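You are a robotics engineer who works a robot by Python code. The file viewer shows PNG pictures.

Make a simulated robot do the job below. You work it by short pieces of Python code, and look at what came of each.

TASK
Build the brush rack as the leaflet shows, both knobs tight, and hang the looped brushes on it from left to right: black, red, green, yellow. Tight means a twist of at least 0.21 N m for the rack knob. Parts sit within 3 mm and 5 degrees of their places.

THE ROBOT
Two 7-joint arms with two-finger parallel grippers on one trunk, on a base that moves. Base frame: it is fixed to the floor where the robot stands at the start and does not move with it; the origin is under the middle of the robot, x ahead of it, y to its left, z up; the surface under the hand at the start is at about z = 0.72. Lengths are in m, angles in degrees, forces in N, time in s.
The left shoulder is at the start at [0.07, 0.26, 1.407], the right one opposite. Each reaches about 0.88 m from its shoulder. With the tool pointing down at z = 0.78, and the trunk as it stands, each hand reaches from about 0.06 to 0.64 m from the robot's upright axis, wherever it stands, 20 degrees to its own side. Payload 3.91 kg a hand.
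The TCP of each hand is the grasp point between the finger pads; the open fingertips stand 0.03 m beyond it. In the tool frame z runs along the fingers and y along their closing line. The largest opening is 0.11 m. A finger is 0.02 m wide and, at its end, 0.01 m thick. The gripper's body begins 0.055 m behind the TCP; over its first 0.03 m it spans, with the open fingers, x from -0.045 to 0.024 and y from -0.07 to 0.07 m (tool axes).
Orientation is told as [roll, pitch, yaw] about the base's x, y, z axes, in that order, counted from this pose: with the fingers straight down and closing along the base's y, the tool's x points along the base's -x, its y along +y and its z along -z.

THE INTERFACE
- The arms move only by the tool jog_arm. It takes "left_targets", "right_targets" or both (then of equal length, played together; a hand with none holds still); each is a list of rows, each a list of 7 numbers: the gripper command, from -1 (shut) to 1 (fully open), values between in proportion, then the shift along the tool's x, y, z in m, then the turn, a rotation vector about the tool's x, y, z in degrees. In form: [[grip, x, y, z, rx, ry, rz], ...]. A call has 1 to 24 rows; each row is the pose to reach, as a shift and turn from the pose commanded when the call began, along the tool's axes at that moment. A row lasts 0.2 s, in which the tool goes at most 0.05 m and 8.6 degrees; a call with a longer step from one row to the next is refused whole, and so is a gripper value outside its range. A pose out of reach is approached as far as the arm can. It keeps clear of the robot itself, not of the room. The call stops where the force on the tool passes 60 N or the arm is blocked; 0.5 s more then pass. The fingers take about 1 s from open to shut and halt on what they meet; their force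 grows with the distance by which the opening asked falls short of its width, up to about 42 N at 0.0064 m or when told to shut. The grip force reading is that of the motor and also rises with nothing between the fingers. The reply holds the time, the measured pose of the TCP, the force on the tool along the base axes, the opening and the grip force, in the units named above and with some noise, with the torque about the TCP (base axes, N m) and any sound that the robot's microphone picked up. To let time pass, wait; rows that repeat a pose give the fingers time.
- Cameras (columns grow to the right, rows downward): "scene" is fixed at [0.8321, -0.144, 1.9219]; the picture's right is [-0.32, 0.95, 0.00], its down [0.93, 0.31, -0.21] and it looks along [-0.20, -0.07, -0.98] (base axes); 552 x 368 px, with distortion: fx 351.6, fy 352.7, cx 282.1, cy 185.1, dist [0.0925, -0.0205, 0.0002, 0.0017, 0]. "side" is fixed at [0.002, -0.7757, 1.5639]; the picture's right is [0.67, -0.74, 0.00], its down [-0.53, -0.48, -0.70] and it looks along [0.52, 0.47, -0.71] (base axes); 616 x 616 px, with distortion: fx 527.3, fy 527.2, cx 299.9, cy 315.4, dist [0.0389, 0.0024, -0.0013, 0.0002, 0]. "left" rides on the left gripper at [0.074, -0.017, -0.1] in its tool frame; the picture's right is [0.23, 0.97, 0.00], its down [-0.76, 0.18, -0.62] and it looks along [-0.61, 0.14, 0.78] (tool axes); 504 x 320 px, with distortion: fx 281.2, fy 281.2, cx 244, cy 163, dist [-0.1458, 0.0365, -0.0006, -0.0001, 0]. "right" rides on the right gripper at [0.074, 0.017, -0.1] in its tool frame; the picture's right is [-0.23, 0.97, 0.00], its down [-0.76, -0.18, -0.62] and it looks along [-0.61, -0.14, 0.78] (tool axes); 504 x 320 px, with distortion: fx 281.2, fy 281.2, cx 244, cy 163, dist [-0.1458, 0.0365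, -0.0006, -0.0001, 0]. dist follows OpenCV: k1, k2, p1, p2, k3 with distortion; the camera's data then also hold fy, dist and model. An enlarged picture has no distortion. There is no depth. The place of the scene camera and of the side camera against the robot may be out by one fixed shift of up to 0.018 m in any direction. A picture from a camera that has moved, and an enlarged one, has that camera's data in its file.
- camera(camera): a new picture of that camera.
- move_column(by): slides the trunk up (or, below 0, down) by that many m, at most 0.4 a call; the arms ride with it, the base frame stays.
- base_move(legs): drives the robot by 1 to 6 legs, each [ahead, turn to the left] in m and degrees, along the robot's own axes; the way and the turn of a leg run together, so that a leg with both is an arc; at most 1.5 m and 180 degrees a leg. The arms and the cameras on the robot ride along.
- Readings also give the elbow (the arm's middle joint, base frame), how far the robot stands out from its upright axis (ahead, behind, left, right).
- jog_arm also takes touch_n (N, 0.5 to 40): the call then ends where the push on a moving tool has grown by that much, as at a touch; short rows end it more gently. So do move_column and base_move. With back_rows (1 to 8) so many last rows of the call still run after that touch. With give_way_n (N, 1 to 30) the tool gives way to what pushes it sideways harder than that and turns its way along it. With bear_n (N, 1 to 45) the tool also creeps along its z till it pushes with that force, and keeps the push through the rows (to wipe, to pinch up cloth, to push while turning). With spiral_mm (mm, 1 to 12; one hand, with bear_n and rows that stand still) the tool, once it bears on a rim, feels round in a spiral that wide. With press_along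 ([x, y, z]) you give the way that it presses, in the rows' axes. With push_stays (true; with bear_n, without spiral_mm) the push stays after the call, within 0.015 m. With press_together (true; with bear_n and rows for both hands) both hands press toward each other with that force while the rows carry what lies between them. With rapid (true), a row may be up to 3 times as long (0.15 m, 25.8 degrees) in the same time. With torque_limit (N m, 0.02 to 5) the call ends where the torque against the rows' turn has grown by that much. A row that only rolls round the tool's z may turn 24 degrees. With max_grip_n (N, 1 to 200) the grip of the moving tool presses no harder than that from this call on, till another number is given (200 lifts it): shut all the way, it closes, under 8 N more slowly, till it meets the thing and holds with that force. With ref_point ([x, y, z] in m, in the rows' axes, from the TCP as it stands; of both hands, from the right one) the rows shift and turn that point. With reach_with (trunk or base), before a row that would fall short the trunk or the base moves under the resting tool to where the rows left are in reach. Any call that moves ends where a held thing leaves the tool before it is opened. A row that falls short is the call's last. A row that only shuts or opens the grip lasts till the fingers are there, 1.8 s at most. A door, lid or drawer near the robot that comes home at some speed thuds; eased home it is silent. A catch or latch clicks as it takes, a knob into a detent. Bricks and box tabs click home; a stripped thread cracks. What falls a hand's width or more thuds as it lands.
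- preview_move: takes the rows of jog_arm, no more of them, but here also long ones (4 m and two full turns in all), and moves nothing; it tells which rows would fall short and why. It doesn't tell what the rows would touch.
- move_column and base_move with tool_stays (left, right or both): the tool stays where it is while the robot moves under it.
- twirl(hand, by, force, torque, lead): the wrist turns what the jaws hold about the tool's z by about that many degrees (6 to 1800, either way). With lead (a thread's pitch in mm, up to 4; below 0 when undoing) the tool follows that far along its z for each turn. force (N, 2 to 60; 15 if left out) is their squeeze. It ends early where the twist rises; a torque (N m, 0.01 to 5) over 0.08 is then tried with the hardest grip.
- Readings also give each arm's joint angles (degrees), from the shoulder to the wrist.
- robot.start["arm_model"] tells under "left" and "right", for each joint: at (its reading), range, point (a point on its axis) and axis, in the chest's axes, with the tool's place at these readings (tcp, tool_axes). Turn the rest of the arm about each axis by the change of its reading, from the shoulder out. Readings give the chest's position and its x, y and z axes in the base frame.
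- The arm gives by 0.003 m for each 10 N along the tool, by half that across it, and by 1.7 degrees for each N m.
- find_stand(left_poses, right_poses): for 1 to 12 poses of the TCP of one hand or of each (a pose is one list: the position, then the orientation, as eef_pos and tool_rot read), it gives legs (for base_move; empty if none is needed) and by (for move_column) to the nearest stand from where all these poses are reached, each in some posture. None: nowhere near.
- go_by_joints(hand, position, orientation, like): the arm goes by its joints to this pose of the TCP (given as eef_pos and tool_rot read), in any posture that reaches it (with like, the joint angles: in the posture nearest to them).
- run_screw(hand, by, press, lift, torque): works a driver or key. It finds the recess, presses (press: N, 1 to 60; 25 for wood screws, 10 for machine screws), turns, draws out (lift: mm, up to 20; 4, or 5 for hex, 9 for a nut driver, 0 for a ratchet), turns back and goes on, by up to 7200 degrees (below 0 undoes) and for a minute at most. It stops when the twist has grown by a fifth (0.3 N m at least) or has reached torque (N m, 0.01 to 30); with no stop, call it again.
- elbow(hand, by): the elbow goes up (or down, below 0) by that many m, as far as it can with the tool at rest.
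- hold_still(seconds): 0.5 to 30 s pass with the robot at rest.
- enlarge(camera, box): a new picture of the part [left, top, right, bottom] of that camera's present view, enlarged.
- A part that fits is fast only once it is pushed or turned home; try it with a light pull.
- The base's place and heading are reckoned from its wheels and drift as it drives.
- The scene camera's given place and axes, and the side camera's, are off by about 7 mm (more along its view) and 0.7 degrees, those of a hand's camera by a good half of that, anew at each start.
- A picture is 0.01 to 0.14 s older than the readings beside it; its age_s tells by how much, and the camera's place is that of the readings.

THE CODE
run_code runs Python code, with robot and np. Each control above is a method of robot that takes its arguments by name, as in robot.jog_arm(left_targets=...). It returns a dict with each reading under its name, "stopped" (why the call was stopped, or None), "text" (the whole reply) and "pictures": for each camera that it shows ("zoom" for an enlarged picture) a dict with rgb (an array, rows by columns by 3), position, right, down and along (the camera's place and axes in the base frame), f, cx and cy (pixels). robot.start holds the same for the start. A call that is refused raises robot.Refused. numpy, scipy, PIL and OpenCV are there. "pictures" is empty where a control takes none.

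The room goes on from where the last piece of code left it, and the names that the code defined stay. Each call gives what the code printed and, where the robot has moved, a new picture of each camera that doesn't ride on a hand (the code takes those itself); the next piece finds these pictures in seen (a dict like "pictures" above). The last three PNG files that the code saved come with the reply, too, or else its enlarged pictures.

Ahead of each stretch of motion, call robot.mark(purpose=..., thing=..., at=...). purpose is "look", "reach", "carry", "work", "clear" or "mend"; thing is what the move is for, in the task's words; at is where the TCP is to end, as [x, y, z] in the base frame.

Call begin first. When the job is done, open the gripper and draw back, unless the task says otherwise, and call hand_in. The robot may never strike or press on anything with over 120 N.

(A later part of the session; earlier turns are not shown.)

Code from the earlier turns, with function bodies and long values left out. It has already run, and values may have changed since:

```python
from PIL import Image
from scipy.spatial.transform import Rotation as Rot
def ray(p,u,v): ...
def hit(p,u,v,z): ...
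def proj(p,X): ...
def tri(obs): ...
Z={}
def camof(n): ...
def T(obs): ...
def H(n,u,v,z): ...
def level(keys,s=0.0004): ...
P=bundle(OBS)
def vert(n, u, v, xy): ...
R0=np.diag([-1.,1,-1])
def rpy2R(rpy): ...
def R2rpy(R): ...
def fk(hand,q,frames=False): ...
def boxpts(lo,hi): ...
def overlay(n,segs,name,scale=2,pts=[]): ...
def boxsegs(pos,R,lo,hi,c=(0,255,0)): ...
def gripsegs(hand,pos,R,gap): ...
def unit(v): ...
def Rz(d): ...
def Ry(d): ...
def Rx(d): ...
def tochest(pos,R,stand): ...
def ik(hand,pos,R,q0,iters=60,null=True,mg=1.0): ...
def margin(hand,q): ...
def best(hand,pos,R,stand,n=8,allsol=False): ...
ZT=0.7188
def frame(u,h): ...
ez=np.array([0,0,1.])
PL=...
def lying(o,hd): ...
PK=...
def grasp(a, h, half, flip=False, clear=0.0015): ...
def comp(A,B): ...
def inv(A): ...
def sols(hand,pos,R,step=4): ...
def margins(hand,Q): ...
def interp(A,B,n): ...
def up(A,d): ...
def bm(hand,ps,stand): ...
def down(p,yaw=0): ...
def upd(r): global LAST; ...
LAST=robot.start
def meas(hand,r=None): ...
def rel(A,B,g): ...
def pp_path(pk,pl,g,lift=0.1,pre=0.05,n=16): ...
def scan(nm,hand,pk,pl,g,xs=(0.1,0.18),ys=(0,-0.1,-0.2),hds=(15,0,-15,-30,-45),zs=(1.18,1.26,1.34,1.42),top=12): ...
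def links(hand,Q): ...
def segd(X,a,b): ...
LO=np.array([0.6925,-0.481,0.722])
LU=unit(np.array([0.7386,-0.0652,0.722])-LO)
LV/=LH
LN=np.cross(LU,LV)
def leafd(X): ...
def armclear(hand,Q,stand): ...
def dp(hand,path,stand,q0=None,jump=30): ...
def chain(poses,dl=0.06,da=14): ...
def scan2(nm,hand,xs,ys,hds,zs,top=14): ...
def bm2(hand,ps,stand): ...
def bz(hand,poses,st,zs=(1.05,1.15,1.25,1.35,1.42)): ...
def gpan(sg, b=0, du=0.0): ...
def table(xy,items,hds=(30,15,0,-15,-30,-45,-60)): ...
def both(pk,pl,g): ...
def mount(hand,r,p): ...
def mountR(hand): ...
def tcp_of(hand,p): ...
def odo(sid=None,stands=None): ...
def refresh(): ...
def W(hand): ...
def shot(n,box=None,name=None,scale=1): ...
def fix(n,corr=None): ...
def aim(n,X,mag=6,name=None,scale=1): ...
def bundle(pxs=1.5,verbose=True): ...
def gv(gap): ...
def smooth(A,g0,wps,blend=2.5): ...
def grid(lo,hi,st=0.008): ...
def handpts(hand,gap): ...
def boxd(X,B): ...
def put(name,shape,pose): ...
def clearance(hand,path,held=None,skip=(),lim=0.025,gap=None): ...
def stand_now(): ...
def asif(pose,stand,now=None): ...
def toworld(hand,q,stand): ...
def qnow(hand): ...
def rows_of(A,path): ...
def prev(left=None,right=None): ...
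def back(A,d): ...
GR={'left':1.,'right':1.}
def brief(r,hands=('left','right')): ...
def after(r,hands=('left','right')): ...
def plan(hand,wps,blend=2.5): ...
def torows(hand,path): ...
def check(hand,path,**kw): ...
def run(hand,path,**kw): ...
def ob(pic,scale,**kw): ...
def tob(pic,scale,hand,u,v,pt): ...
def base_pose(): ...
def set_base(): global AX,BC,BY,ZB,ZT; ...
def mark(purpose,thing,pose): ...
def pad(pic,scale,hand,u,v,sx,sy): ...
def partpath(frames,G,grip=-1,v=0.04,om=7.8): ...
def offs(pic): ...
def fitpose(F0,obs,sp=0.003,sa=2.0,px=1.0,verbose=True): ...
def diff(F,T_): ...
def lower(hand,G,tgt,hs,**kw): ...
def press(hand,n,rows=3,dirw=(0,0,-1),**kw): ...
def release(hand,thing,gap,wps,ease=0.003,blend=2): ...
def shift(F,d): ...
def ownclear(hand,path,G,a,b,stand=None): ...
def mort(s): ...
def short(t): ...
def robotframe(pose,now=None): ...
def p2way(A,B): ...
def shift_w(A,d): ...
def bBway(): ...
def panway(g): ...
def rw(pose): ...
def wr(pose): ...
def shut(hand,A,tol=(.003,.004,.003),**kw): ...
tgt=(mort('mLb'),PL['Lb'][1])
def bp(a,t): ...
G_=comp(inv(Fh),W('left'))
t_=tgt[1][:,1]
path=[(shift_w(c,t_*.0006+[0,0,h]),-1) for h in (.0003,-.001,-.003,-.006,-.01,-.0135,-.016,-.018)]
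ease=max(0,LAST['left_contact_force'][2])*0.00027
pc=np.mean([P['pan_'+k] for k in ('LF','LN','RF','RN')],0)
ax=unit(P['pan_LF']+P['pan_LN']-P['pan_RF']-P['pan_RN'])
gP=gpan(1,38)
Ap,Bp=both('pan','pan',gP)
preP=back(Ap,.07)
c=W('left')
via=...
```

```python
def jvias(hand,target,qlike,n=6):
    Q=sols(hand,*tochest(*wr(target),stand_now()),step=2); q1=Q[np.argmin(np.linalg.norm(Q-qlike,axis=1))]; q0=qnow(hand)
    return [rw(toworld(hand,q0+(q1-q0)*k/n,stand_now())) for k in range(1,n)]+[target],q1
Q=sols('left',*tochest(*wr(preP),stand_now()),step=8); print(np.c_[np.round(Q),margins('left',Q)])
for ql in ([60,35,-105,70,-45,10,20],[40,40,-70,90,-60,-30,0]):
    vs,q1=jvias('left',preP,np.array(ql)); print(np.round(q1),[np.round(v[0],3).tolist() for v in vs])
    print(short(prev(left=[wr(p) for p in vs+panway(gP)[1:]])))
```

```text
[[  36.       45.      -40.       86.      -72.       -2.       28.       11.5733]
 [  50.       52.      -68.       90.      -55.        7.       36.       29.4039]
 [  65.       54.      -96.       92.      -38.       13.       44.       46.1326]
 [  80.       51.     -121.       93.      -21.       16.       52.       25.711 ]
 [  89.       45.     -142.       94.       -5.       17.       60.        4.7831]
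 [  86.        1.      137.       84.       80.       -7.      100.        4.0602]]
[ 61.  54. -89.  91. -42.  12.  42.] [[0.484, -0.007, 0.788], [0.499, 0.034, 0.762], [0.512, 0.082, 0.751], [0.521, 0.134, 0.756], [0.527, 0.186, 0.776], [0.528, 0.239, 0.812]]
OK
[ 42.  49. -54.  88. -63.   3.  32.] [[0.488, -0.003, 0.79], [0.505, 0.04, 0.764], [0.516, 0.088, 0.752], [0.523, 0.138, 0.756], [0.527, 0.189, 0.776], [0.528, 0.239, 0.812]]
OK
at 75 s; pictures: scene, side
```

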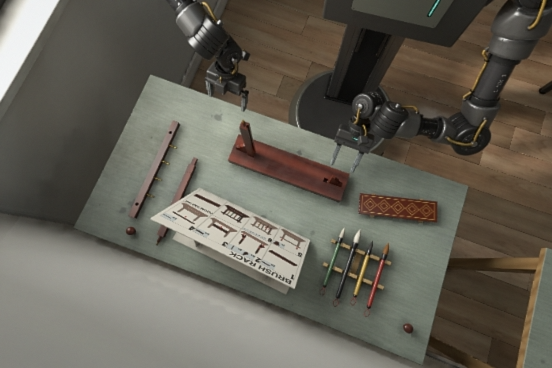

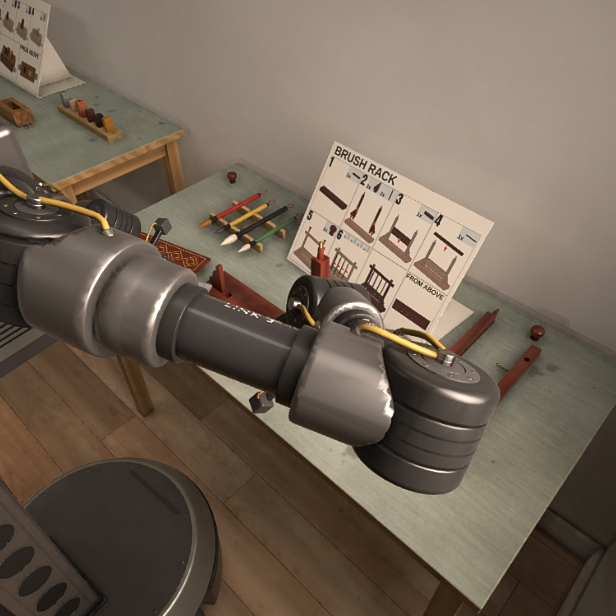

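```python
vs,q1=jvias('left',preP,np.array([60,35,-105,70,-45,10,20]))
vs=[(np.r_[v[0][0]-dx,v[0][1],zz],v[1]) for v,zz,dx in zip(vs,[.822,.818,.815,.813,.812,preP[0][2]],[.015,.015,.01,.005,0,0])]
print(short(prev(left=[wr(p) for p in vs+panway(gP)[1:]])))
g2=grasp(-8,.095,.0107,clear=.003); A,B=both('p2','Lp',g2); A=shift_w(A,-.003*PK['p2'][1][:,0]); pre2=back(A,.06)
pL=plan('left',[(v,1,.035,7.5) for v in vs]); n=len(pL); pL=[(p,gv(.058) if i<4 else gv(.092)) for i,(p,_) in enumerate(pL)]
c=W('right'); d=np.linalg.norm(pre2[0]-c[0])
pR=plan('right',[(shift_w(interp(c,pre2,2)[0],[0,-.02,.012]),1,d/(n-4)),(pre2,1,d/(n-4))]); pR=(pR+[pR[-1]]*n)[:n]; pR=[(p,1. if i<2 else gv(.04)) for i,(p,_) in enumerate(pR)]
check('left',pL,lim=.035); check('right',pR,lim=.05)
print(short(prev(left=[wr(p) for p in vs],right=[wr(p) for p in [pre2]+p2way(A,B)[1:]])))
```

```text
l r5,6,7,8,9,10,11,12 body 0.017m 8.0d
20 rows, max step 0.018 m 7.3 deg (rv 7.3)
 preview: left hand would fall short: row 15, 16, 17, 18, 19, 20 (row 15: the arm would meet the robot's body; short by 0.008 m and 3.0 degrees; another posture of the arm reaches the last pose; with reach_with the robot looks for a place from which the rows are in reach)
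 clearance: finger-bB 18.1mm@4; finger-pan 32.8mm@13;
20 rows, max step 0.020 m 0.5 deg (rv 0.5)
 preview: every row is in reach
 clearance: finger-leaflet 21.0mm@18; finger-p2 41.5mm@18; body-leaflet 42.5mm@18;
l r5,6,7,8 body 0.017m 7.0d
at 75 s; pictures: scene, side
```

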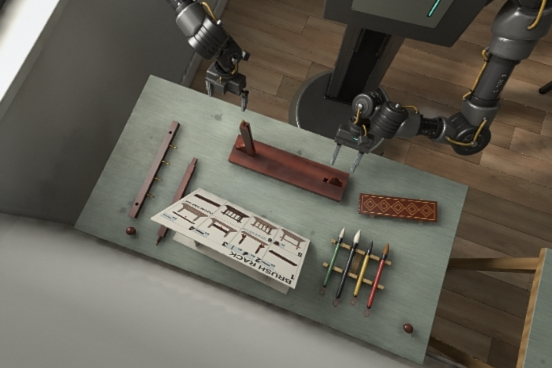

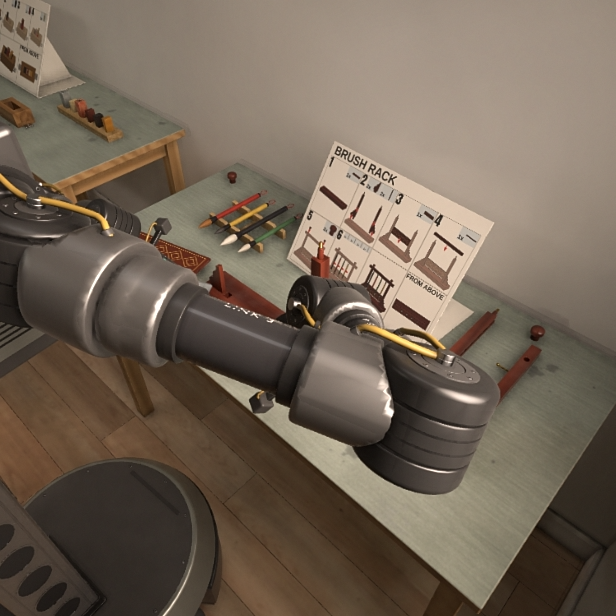

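```python
c=W('left')
def flipR(yaw,tilt): return Rz(yaw)@Rz(180)@Ry(tilt)@R0 if False else rpy2R([0,tilt,180+yaw])
print(R2rpy(c[1]),R2rpy(preP[1]),[np.round(R2rpy(v[1])) for v in vs])
good=[]
for ym,zm,xm in [(0.10,.84,.46),(0.16,.83,.48),(0.08,.83,.5),(0.14,.88,.44)]:
    for yaw,tilt,roll in [(-45,65,0),(-70,60,0),(-25,60,0),(-45,50,-25),(-45,50,25),(-70,75,0)]:
        zt_=Rz(yaw)@np.array([np.sin(np.radians(tilt)),0,-np.cos(np.radians(tilt))])
        Rm=interp(c,preP,2)[0][1]; v=np.cross(Rm[:,2],zt_); Rm=Rot.from_rotvec(unit(v)*np.arccos(np.clip(Rm[:,2]@zt_,-1,1))).as_matrix()@Rm@Rz(roll)
        via=(np.array([xm,ym,zm]),Rm); s=short(prev(left=[wr(p) for p in [via,preP]+panway(gP)[1:]]))
        if s=='OK': good.append(via); print(ym,zm,xm,yaw,tilt,roll,s,clearance('left',plan('left',[(via,1,.035,7.5),(preP,1,.035,7.5)]),gap=.09))
```

```text
[ -0.2323  45.3369 177.3293] [ -0.     -38.     -77.8041] [array([  16.,   35., -164.]), array([  24.,   21., -149.]), array([  27.,    5., -135.]), array([  24.,  -12., -120.]), array([  16.,  -27., -102.]), array([ -0., -38., -78.])]
0.1 0.84 0.46 -45 65 0 OK clear
0.16 0.83 0.48 -45 65 0 OK clear
0.16 0.83 0.48 -25 60 0 OK clear
0.08 0.83 0.5 -25 60 0 OK finger-bB 17.0mm@4;
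0.14 0.88 0.44 -45 65 0 OK clear
at 75 s; pictures: scene, side
```

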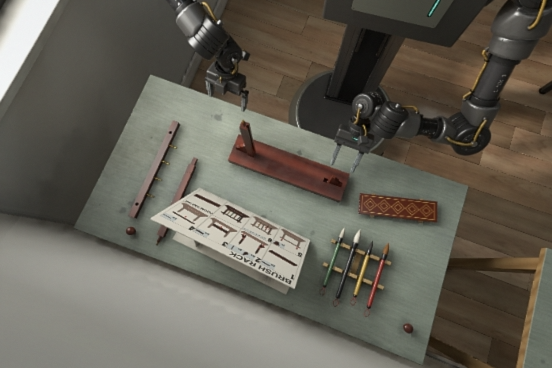

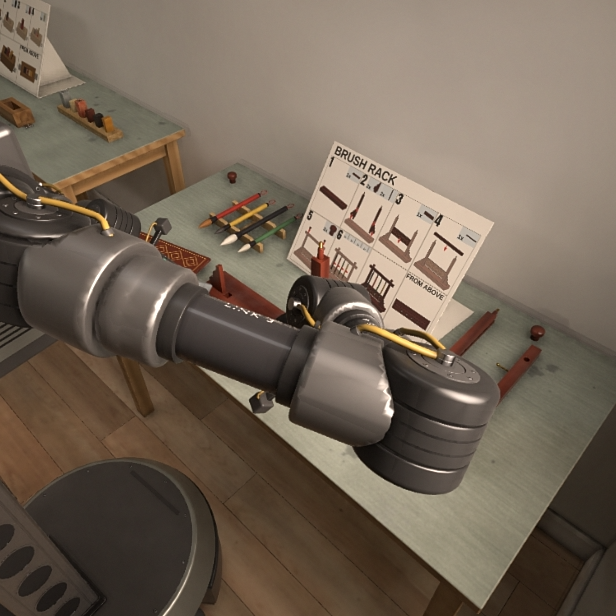

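```python
via=good[1]
pL=plan('left',[(via,1,.035,7.5),(preP,1,.035,7.5)],blend=3); n=len(pL); pL=[(p,gv(.058) if i<5 else gv(.092)) for i,(p,_) in enumerate(pL)]
c=W('right'); d=np.linalg.norm(pre2[0]-c[0])
pR=plan('right',[(shift_w(interp(c,pre2,2)[0],[0,-.02,.012]),1,d/(n-4)),(pre2,1,d/(n-4))]); pR=(pR+[pR[-1]]*n)[:n]; pR=[(p,1. if i<2 else gv(.04)) for i,(p,_) in enumerate(pR)]
okL=check('left',pL,lim=.035); okR=check('right',pR,lim=.05)
t=robot.preview_move(left_targets=torows('left',pL),right_targets=torows('right',pR))['text']; print(t)
print(short(prev(left=[wr(via),wr(preP)],right=[wr(p) for p in [pre2]+p2way(A,B)[1:]])))
assert okL and okR and t.startswith('every')
mark('reach','post',pre2)
r=robot.jog_arm(left_targets=torows('left',pL),right_targets=torows('right',pR)); GR['left']=pL[-1][1]; GR['right']=pR[-1][1]; after(r)
print(preP[0],pre2[0])
shot('r23',name='a.png',scale=2); shot('l23',name='b.png',scale=2)
aim('sd23_a',[0.70,-0.51,0.79],4,'c.png',1)
```

```text
23 rows, max step 0.020 m 7.6 deg (rv 8.2)
 preview: every row is in reach
 clearance: finger-bB 31.8mm@2; finger-pan 32.3mm@12;
23 rows, max step 0.017 m 0.5 deg (rv 0.5)
 preview: every row is in reach
 clearance: finger-leaflet 21.0mm@21; finger-p2 41.5mm@21; body-leaflet 42.5mm@21;
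every row is in reach
OK
t=80.3 stopped=None
 left pos [0.5303, 0.2397, 0.8134] rot [-0.0, -38.3, -77.8] F [0.5, 0.0, -0.1] T [-0.02, 0.02, 0.01] gap 0.0918 gf 0.0 q [76.6, 52.0, -116.4, 92.7, -24.4, 15.6, 50.2]
 right pos [0.7068, -0.5356, 0.8148] rot [0.1, -8.1, -1.8] F [0.6, -1.0, 0.8] T [0.01, -0.01, 0.0] gap 0.0399 gf 0.0 q [75.9, 35.7, -102.4, 35.9, -60.1, 8.3, 99.1] 
 stand [0.0402, -0.0682, 3.4] 1.2436 {"left joints allow a turn about the tool's z of": [230.0, -130.0], "right joints allow a turn about the tool's z of": [100.0, -300.0]}
[0.5283 0.2385 0.8122] [ 0.7057 -0.5368  0.8129]
at 80 s; pictures: scene, side, a.png, b.png, c.png
```

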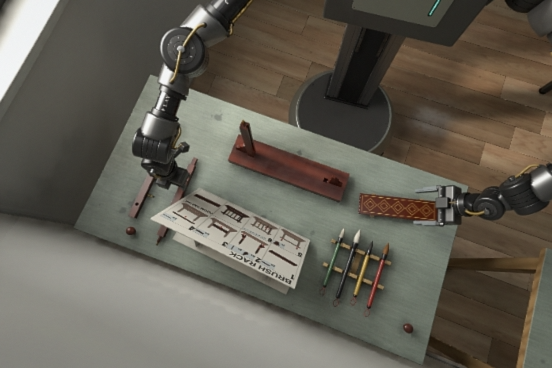

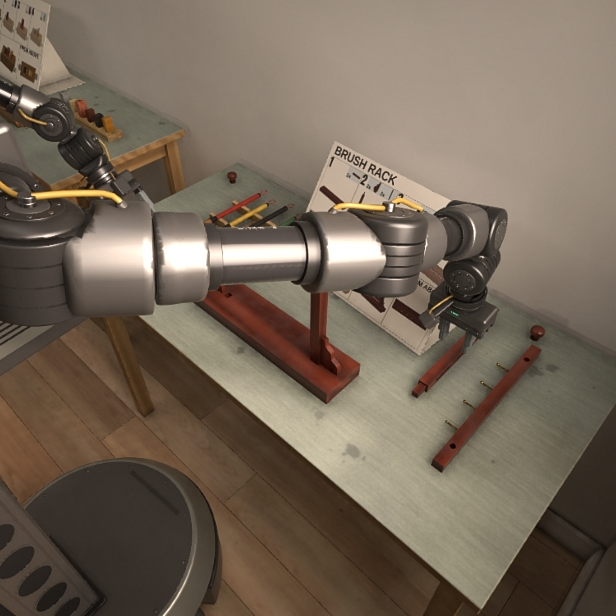

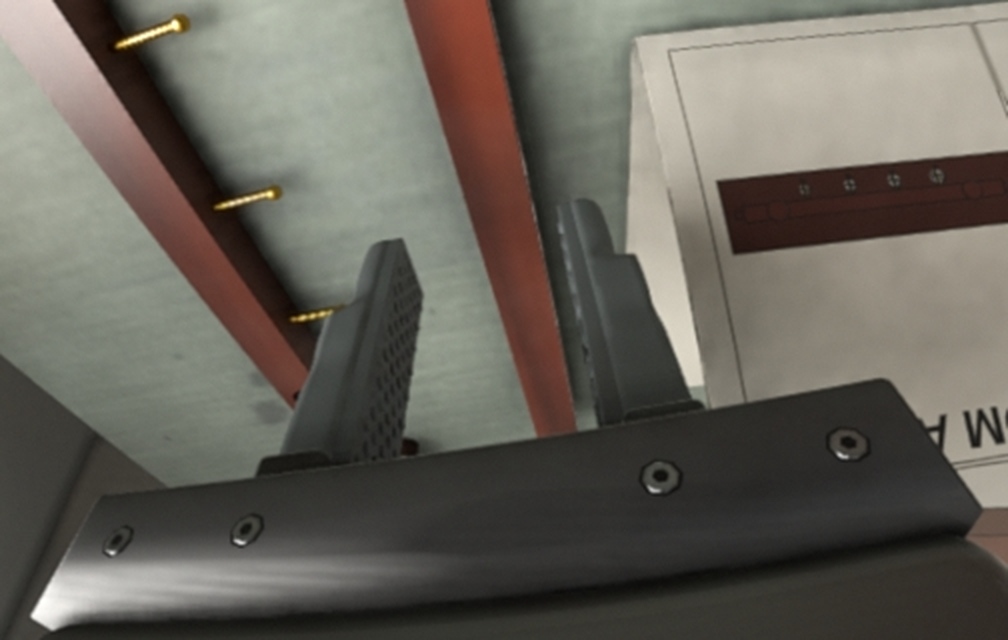

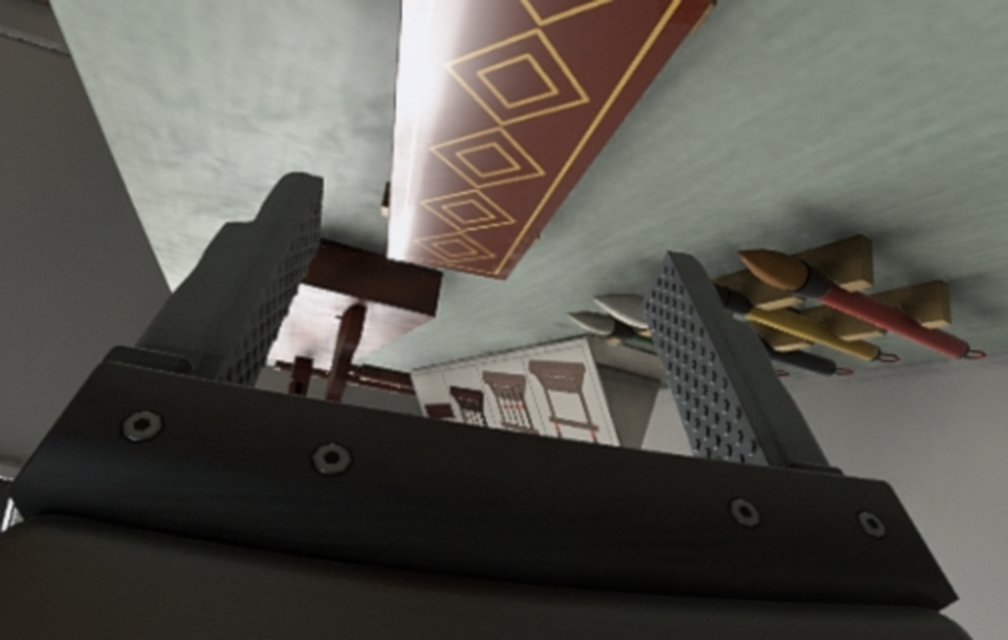

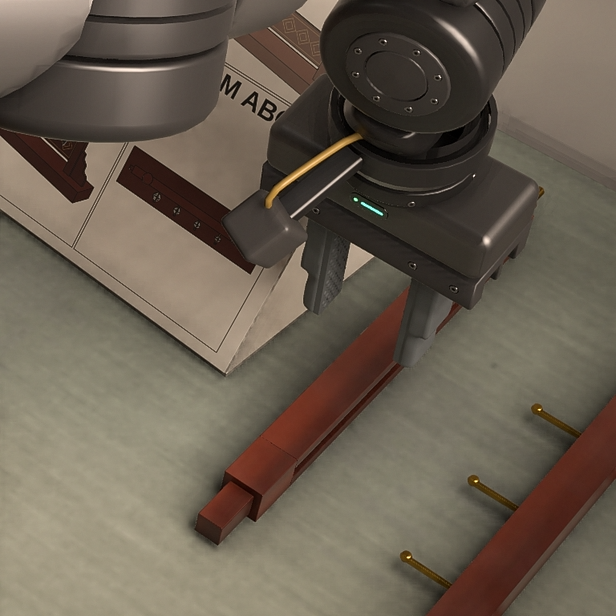

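```python
shot('r23_a',[70,0,370,191],'a.png',2)
for k,(u,v) in dict(peg3=(179,23),peg2=(273,192),leaf_R=(635,38)).items(): print(k,(H('r23',u/2-.25,v/2-.25,P[k][2])-P[k])*1000)
zt=ZT+.0214; e=[H('r23',u/2-.25,v/2-.25,zt) for u,v in [(405,0),(536,437),(490,0),(577,431)]]
print([np.round(PK['p2'][1].T@(x-PK['p2'][0])*1000,1) for x in e])
c=W('right'); SG=gripsegs('right',c[0],c[1],.04); overlay('sd23_a',SG,'b.png',2)
# leaflet edge as seen by the hand camera, against the model
print([np.round([(x-LO)@LU*1000,(x-LO)@LV*1000],1) for x in [ (lambda o,w:o+w*((LO-o)@LN)/(w@LN))(*ray(fix('r23'),u/2,v/2)) for u,v in [(635,38),(677,235),(705,390)]]])
```

```text
peg3 [-1.4804  0.6361  0.    ]
peg2 [-1.8136  0.5017  0.    ]
leaf_R [-3.3528  1.408   0.    ]
[array([-10. ,  10.7,  33.2]), array([-12.3,  10.7, 255.9]), array([12.1, 10.7, 38.8]), array([ 10. ,  10.7, 256.4])]
[array([ 2.3, -3.6]), array([ 1.3, 65.7]), array([  0.8, 110.1])]
at 80 s; pictures: a.png, b.png
```

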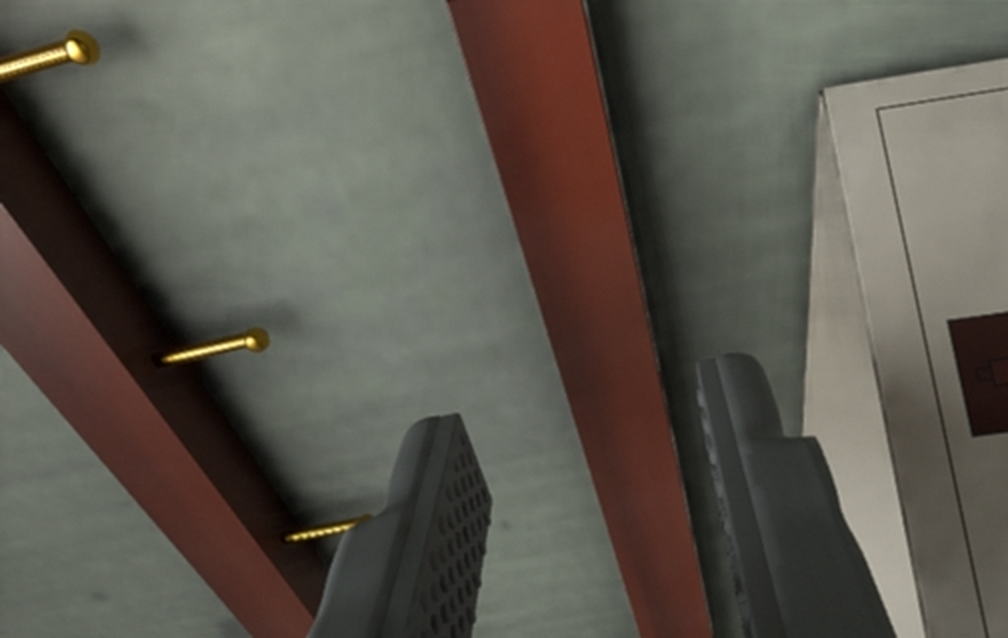

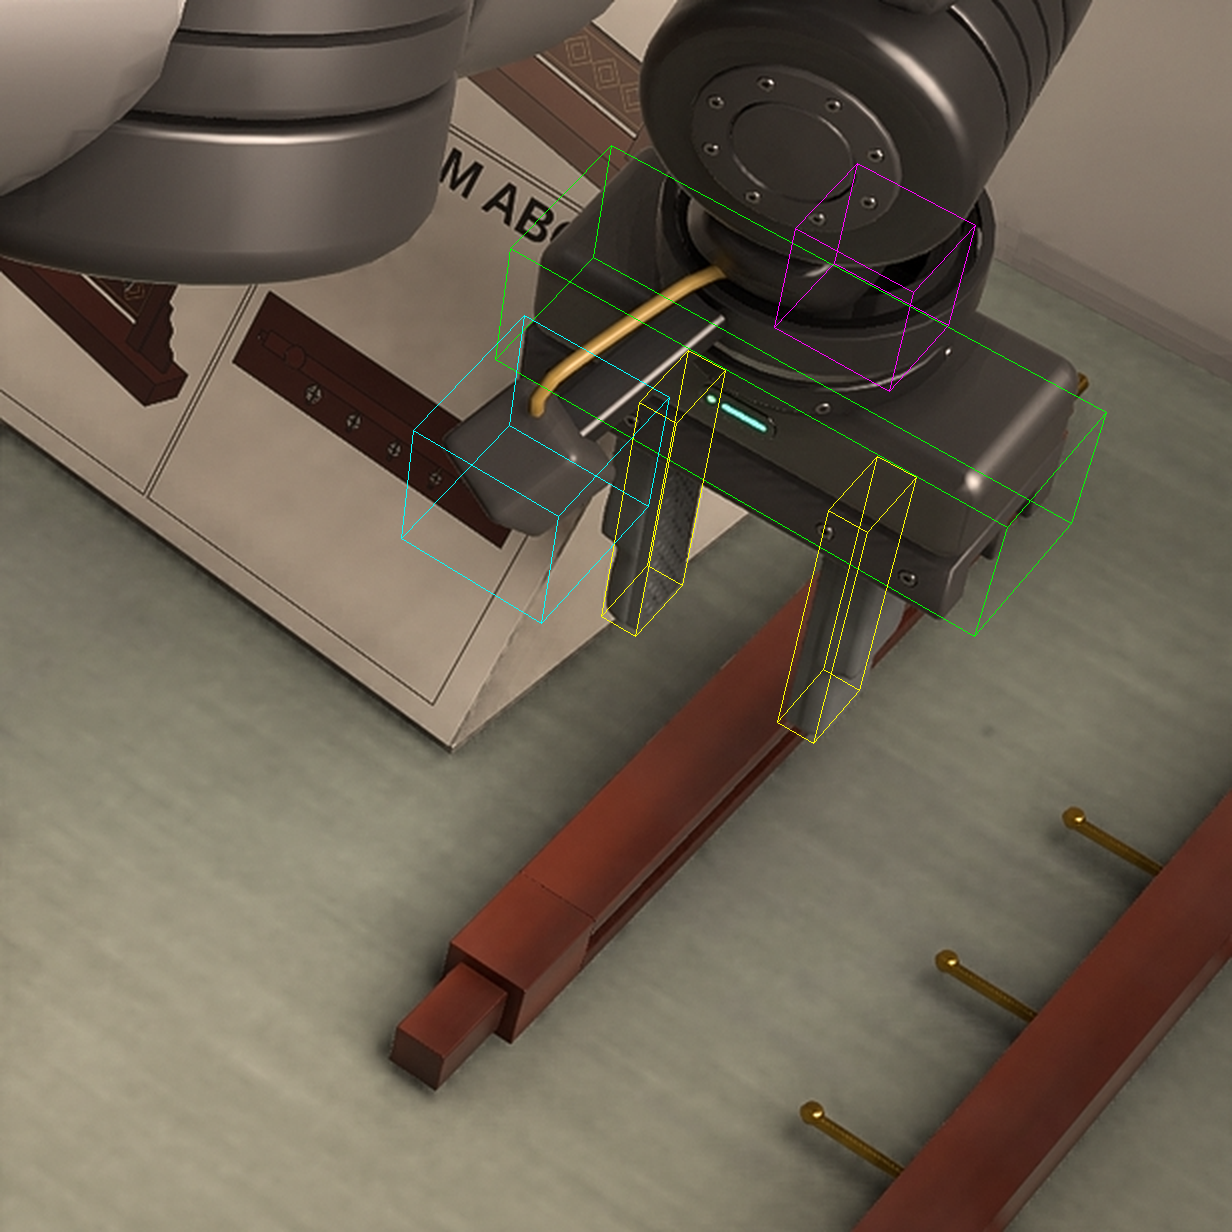

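```python
PK['p2']=lying(shift(PK['p2'],[.0013,0,0])[0]+[-.0015,0,0],-2.38); put('p2','post',PK['p2'])
g2=grasp(-8,.0945,.0107,clear=.0035); A,B=both('p2','Lp',g2); A=shift_w(A,-.004*PK['p2'][1][:,0])
path=plan('right',[(A,GR['right'],0.012)],blend=1.5)
assert check('right',path)
mark('reach','post',A); r=run('right',path,touch_n=3); print(A[0])
aim('sd24_a',[0.70,-0.51,0.77],5,'c.png',1); shot('r24',name='a.png',scale=2)
```

```text
7 rows, max step 0.011 m 0.1 deg (rv 0.1)
 preview: every row is in reach
 clearance: finger-leaflet 15.8mm@2; finger-p2 5.3mm@6; body-leaflet 9.1mm@6; finger-table 3.5mm@6;
t=83.4 stopped=None
 right pos [0.7118, -0.5364, 0.7516] rot [0.1, -8.0, -2.4] F [-0.3, -0.1, -0.3] T [0.01, -0.01, 0.0] gap 0.0399 gf 0.0 q [69.2, 23.4, -128.3, 14.5, -43.4, 33.4, 110.9] 
 stand [0.0402, -0.0682, 3.4] 1.2439 {"right joints allow a turn about the tool's z of": [60.0, -300.0]}
[ 0.7119 -0.5376  0.754 ]
at 83 s; pictures: scene, side, c.png, a.png
```

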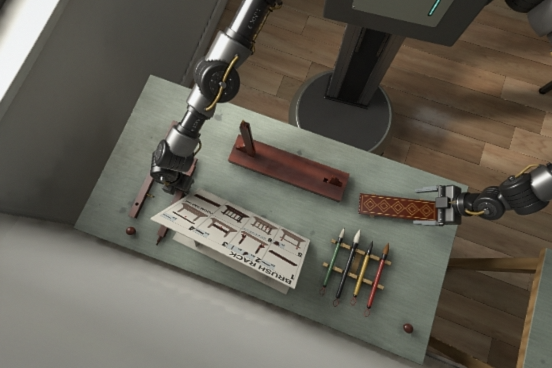

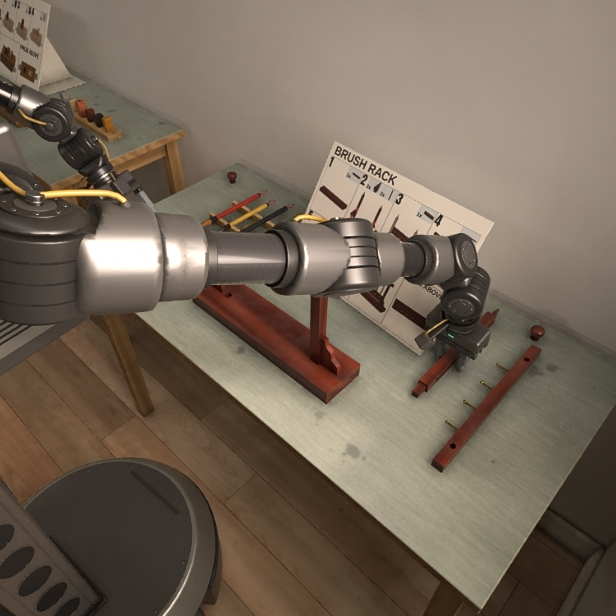

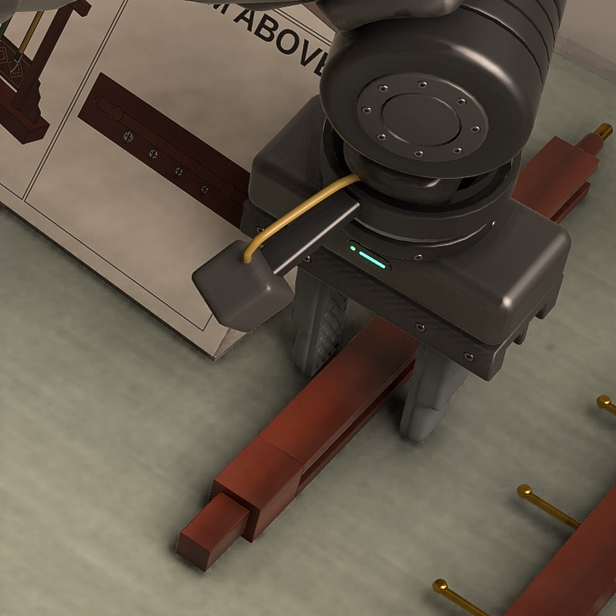

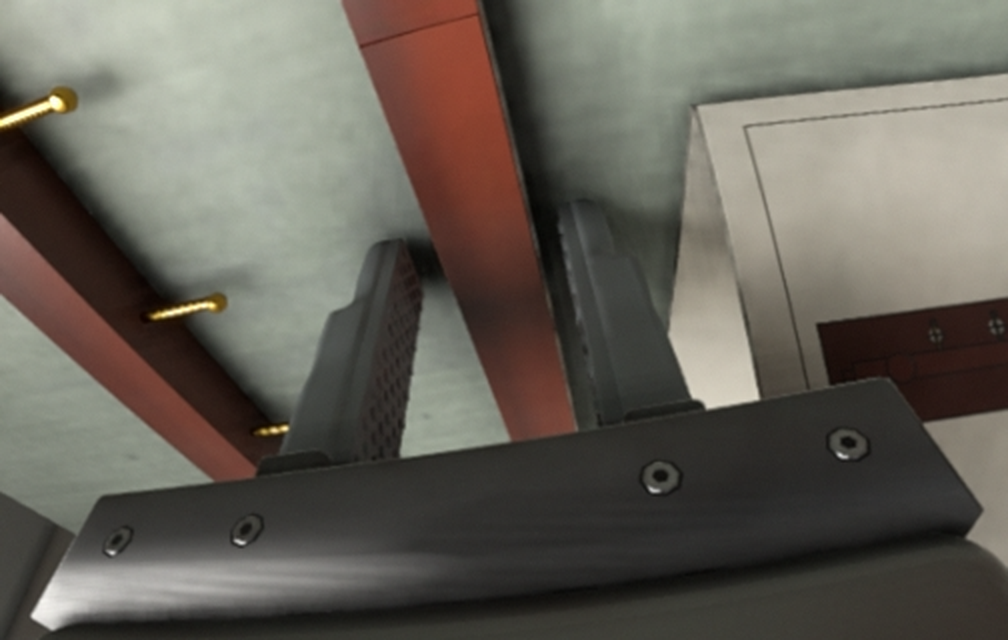

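```python
r=robot.jog_arm(right_targets=[[-1,0,0,0,0,0,0]]*2); GR['right']=-1; after(r,('right',))
shot('r25',name='a.png',scale=2)
c=W('right'); F=PK['p2']; dy=c[1][:,1]@(c[0]-F[0]); F=(F[0]+c[1][:,1]*dy,c[1]@g2[1].T); 
e=[H('r24',u/2-.25,v/2-.25,ZT+.0214) for u,v in [(360,45),(479,14)]]; print('groove line h',[(x-F[0])@F[1][:,2] for x in e])
G_=comp(inv(F),c); print(G_[0])
T2=comp(shift(PL['Lp'],[-.007,0,.036]),G_); Ru=T2[1]
def P_(x,y,z,R): return np.array([x,y,z]),R
wps=[(shift_w(c,[-.008,-.004,.05]),-1,.028),(P_(.64,-.555,.87,Ry(-18)@c[1]),-1,.046,8),(P_(.53,-.53,.915,Rz(10)@Ry(-52)@c[1]),-1,.046,8),(P_(.445,-.42,.92,Rz(20)@Ry(10)@Ru),-1,.046,8),(P_(.44,-.28,.915,Rz(18)@Ru),-1,.046,8),(P_(.49,-.125,.905,Rz(3)@Ru),-1,.046,8),(T2,-1,.022)]
path=plan('right',wps,blend=2)
ok=check('right',path,held=('post',G_),skip=('p2',),gap=.0215,lim=.04)
print(short(prev(right=[wr(p) for p,_ in path[1::2]]+[wr(T2),wr(comp(up(PL['Lp'],-.004),G_))])))
```

```text
t=84.4 stopped=None
 right pos [0.7119, -0.5365, 0.7515] rot [0.1, -8.0, -2.4] F [-0.7, 0.3, 1.1] T [0.0, 0.16, 0.02] gap 0.0215 gf 42.0 q [69.1, 23.3, -128.6, 14.4, -43.2, 33.6, 111.2] 
 stand [0.0402, -0.0682, 3.4] 1.2439 {'left_mean force': [0.0, -0.03, -0.29], 'right_mean force': [0.01, -0.11, 0.06], "right joints allow a turn about the tool's z of": [60.0, -300.0]}
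groove line h [np.float64(0.02935293333328373), np.float64(0.02951979431401354)]
[0.     0.0214 0.0912]
23 rows, max step 0.046 m 8.1 deg (rv 8.1)
 preview: every row is in reach
 clearance: finger-table 7.8mm@0; finger-leaflet 25.4mm@0; body-leaflet 12.2mm@0; held-table 6.8mm@0; held-p1 27.3mm@13; finger-p1 35.2mm@14; held-base 9.0mm@22; held-bB 8.4mm@22;
OK
at 84 s; pictures: scene, side, a.png
```

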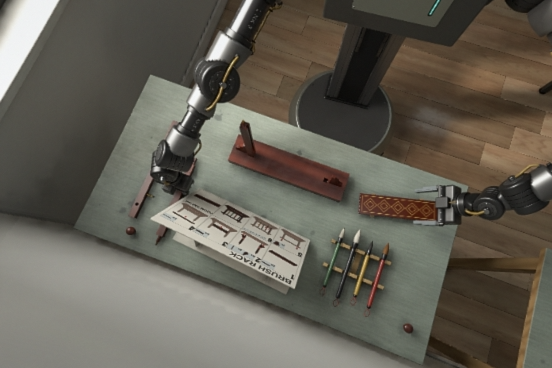

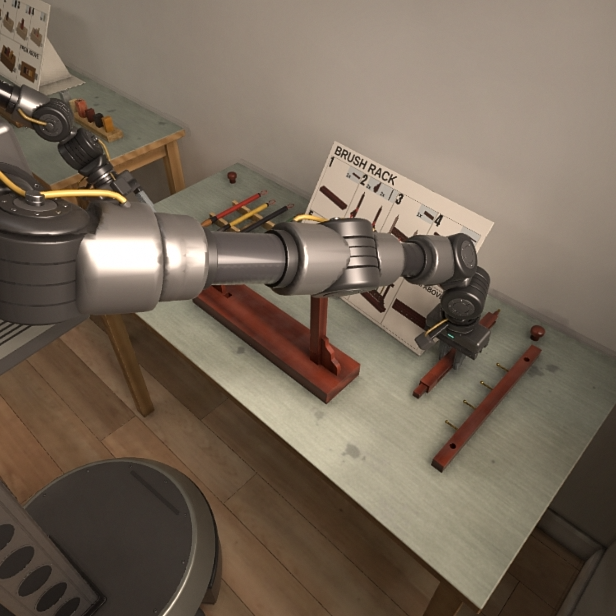

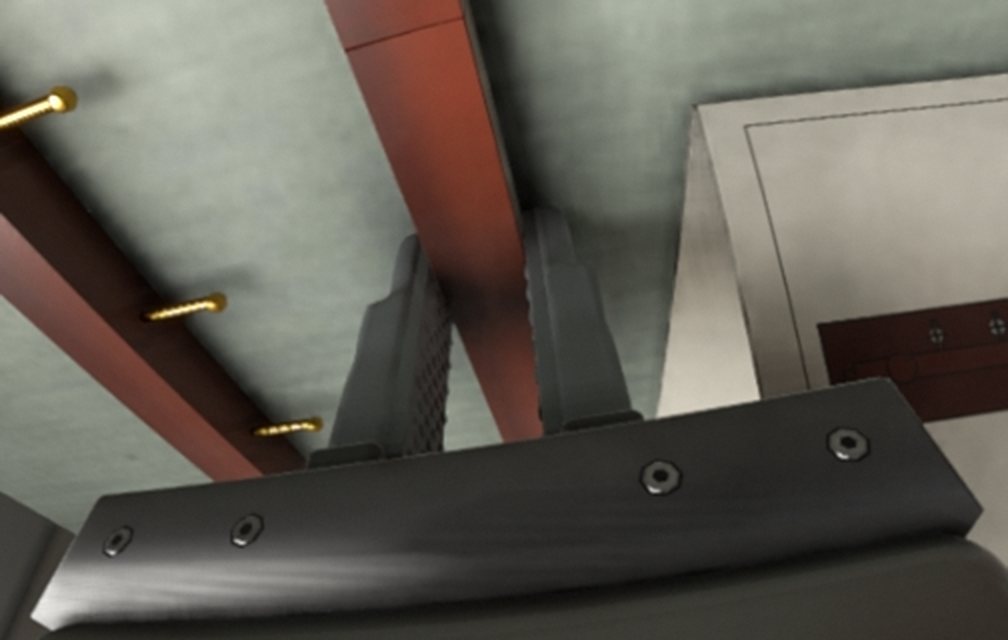

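```python
wps=[(shift_w(c,[-.008,-.004,.05]),-1,.028),(P_(.635,-.555,.87,Ry(-20)@c[1]),-1,.046,8),(P_(.515,-.535,.915,Rz(10)@Ry(-55)@c[1]),-1,.046,8),(P_(.425,-.43,.92,Rz(24)@Ry(6)@Ru),-1,.046,8),(P_(.425,-.28,.915,Rz(22)@Ru),-1,.046,8),(P_(.488,-.125,.905,Rz(3)@Ru),-1,.046,8),(T2,-1,.022)]
path=plan('right',wps,blend=2)
ok=check('right',path,held=('post',G_),skip=('p2',),gap=.0215,lim=.06)
t=short(prev(right=[wr(p) for p,_ in path[1::2]]+[wr(T2),wr(comp(up(PL['Lp'],-.004),G_))])); print(t)
assert ok and t=='OK' and len(path)<=24
mark('carry','post',T2); run('right',path); print(T2[0],R2rpy(T2[1]))
aim('sc26_a',PL['Lp'][0]+[0,0.0,0.14],6,'a.png',2)
aim('l26_a',PL['Lp'][0]+[0,0.0,0.03],5,'b.png',2)
shot('r26',name='c.png',scale=2)
```

```text
24 rows, max step 0.046 m 8.1 deg (rv 8.1)
 preview: every row is in reach
 clearance: finger-table 7.8mm@0; finger-leaflet 25.4mm@0; finger-bar 48.3mm@0; body-leaflet 12.2mm@0; wrist-leaflet 46.0mm@0; held-table 6.8mm@0; held-leaflet 41.2mm@0; held-bar 58.4mm@1; held-base 9.0mm@23; held-p1 48.5mm@14; finger-p1 51.4mm@15; held-bB 8.4mm@23; finger-bB 41.4mm@23; cam-table 40.9mm@23; cam-base 55.5mm@23;
OK
t=89.7 stopped=None
 right pos [0.5128, -0.0827, 0.8803] rot [-178.5, -82.0, 176.7] F [0.9, -0.6, -1.2] T [0.0, 0.04, 0.01] gap 0.0215 gf 42.0 q [3.1, -0.4, -64.6, 91.7, 69.0, 4.5, -2.4] 
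 stand [0.0402, -0.0682, 3.4] 1.2437 {"right joints allow a turn about the tool's z of": [140.0, -170.0]}
[ 0.5102 -0.0819  0.8806] [-180.      -82.      178.1548]
at 90 s; pictures: scene, side, a.png, b.png, c.png
```

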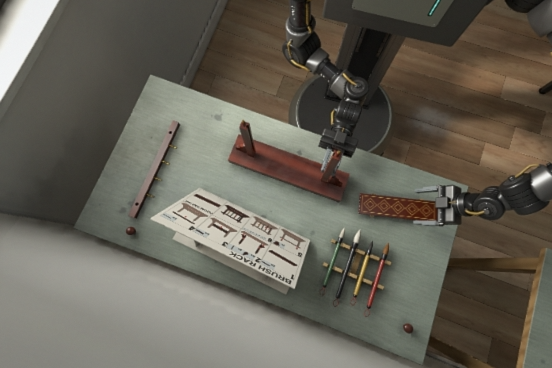

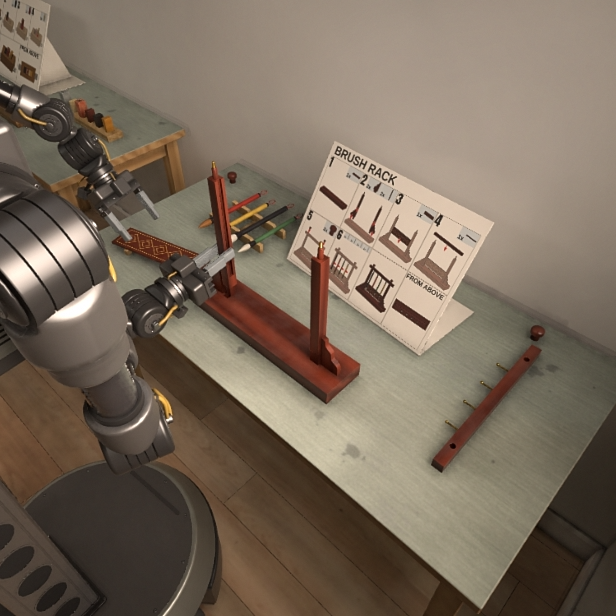

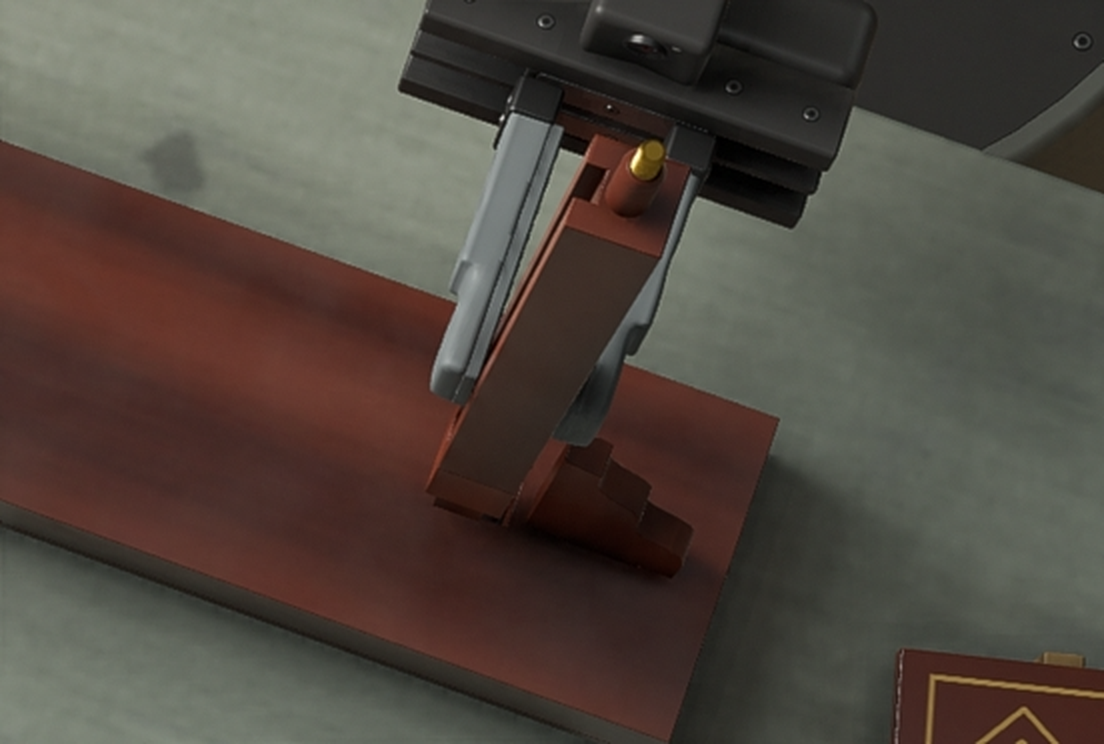

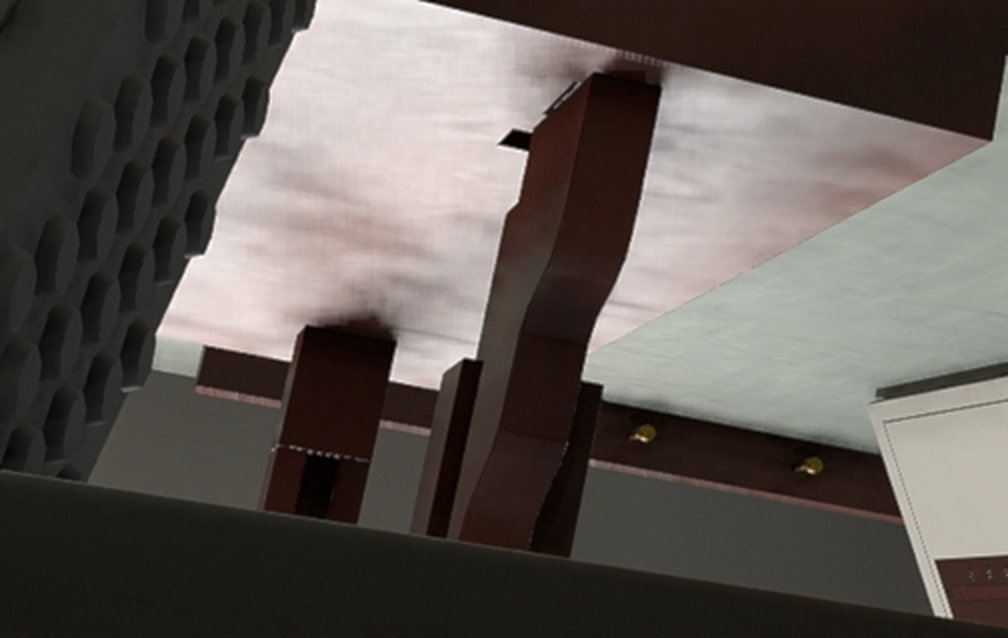

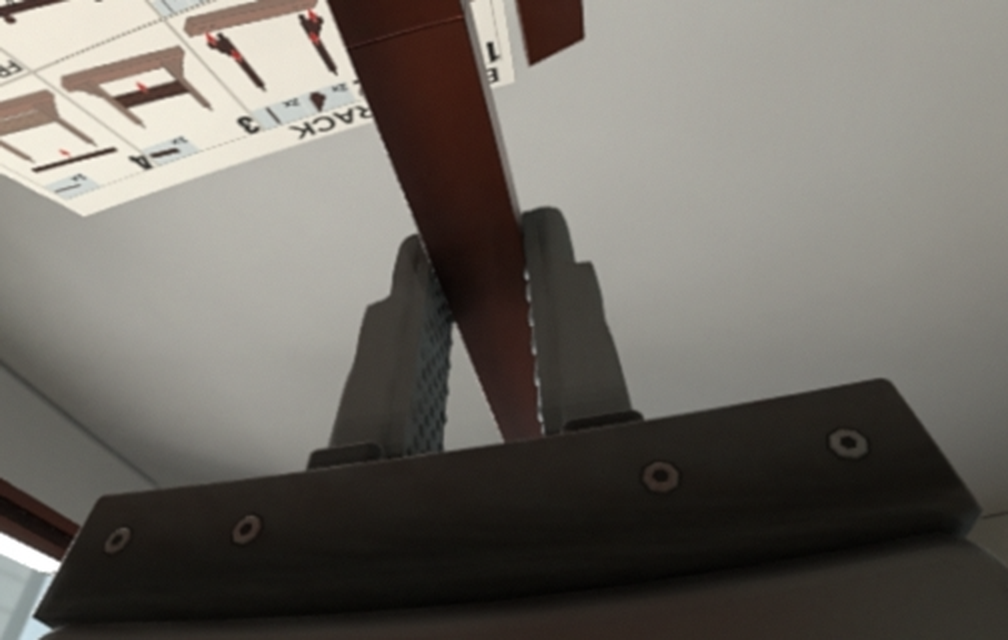

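```python
aim('sd26_a',PL['Lp'][0]+[0,0.0,0.045],6,'a.png',2)
aim('sd26_b',PL['Lp'][0]+[0,0.0,0.28],6,'b.png',1)
z=Z['sc26_a']; Image.fromarray(np.clip((z['rgb'][200:300,190:360]/255.)**0.6*290,0,255).astype(np.uint8)).resize((1020,600),Image.BICUBIC).save('c.png')
```

```text
at 90 s; pictures: a.png, b.png, c.png
```

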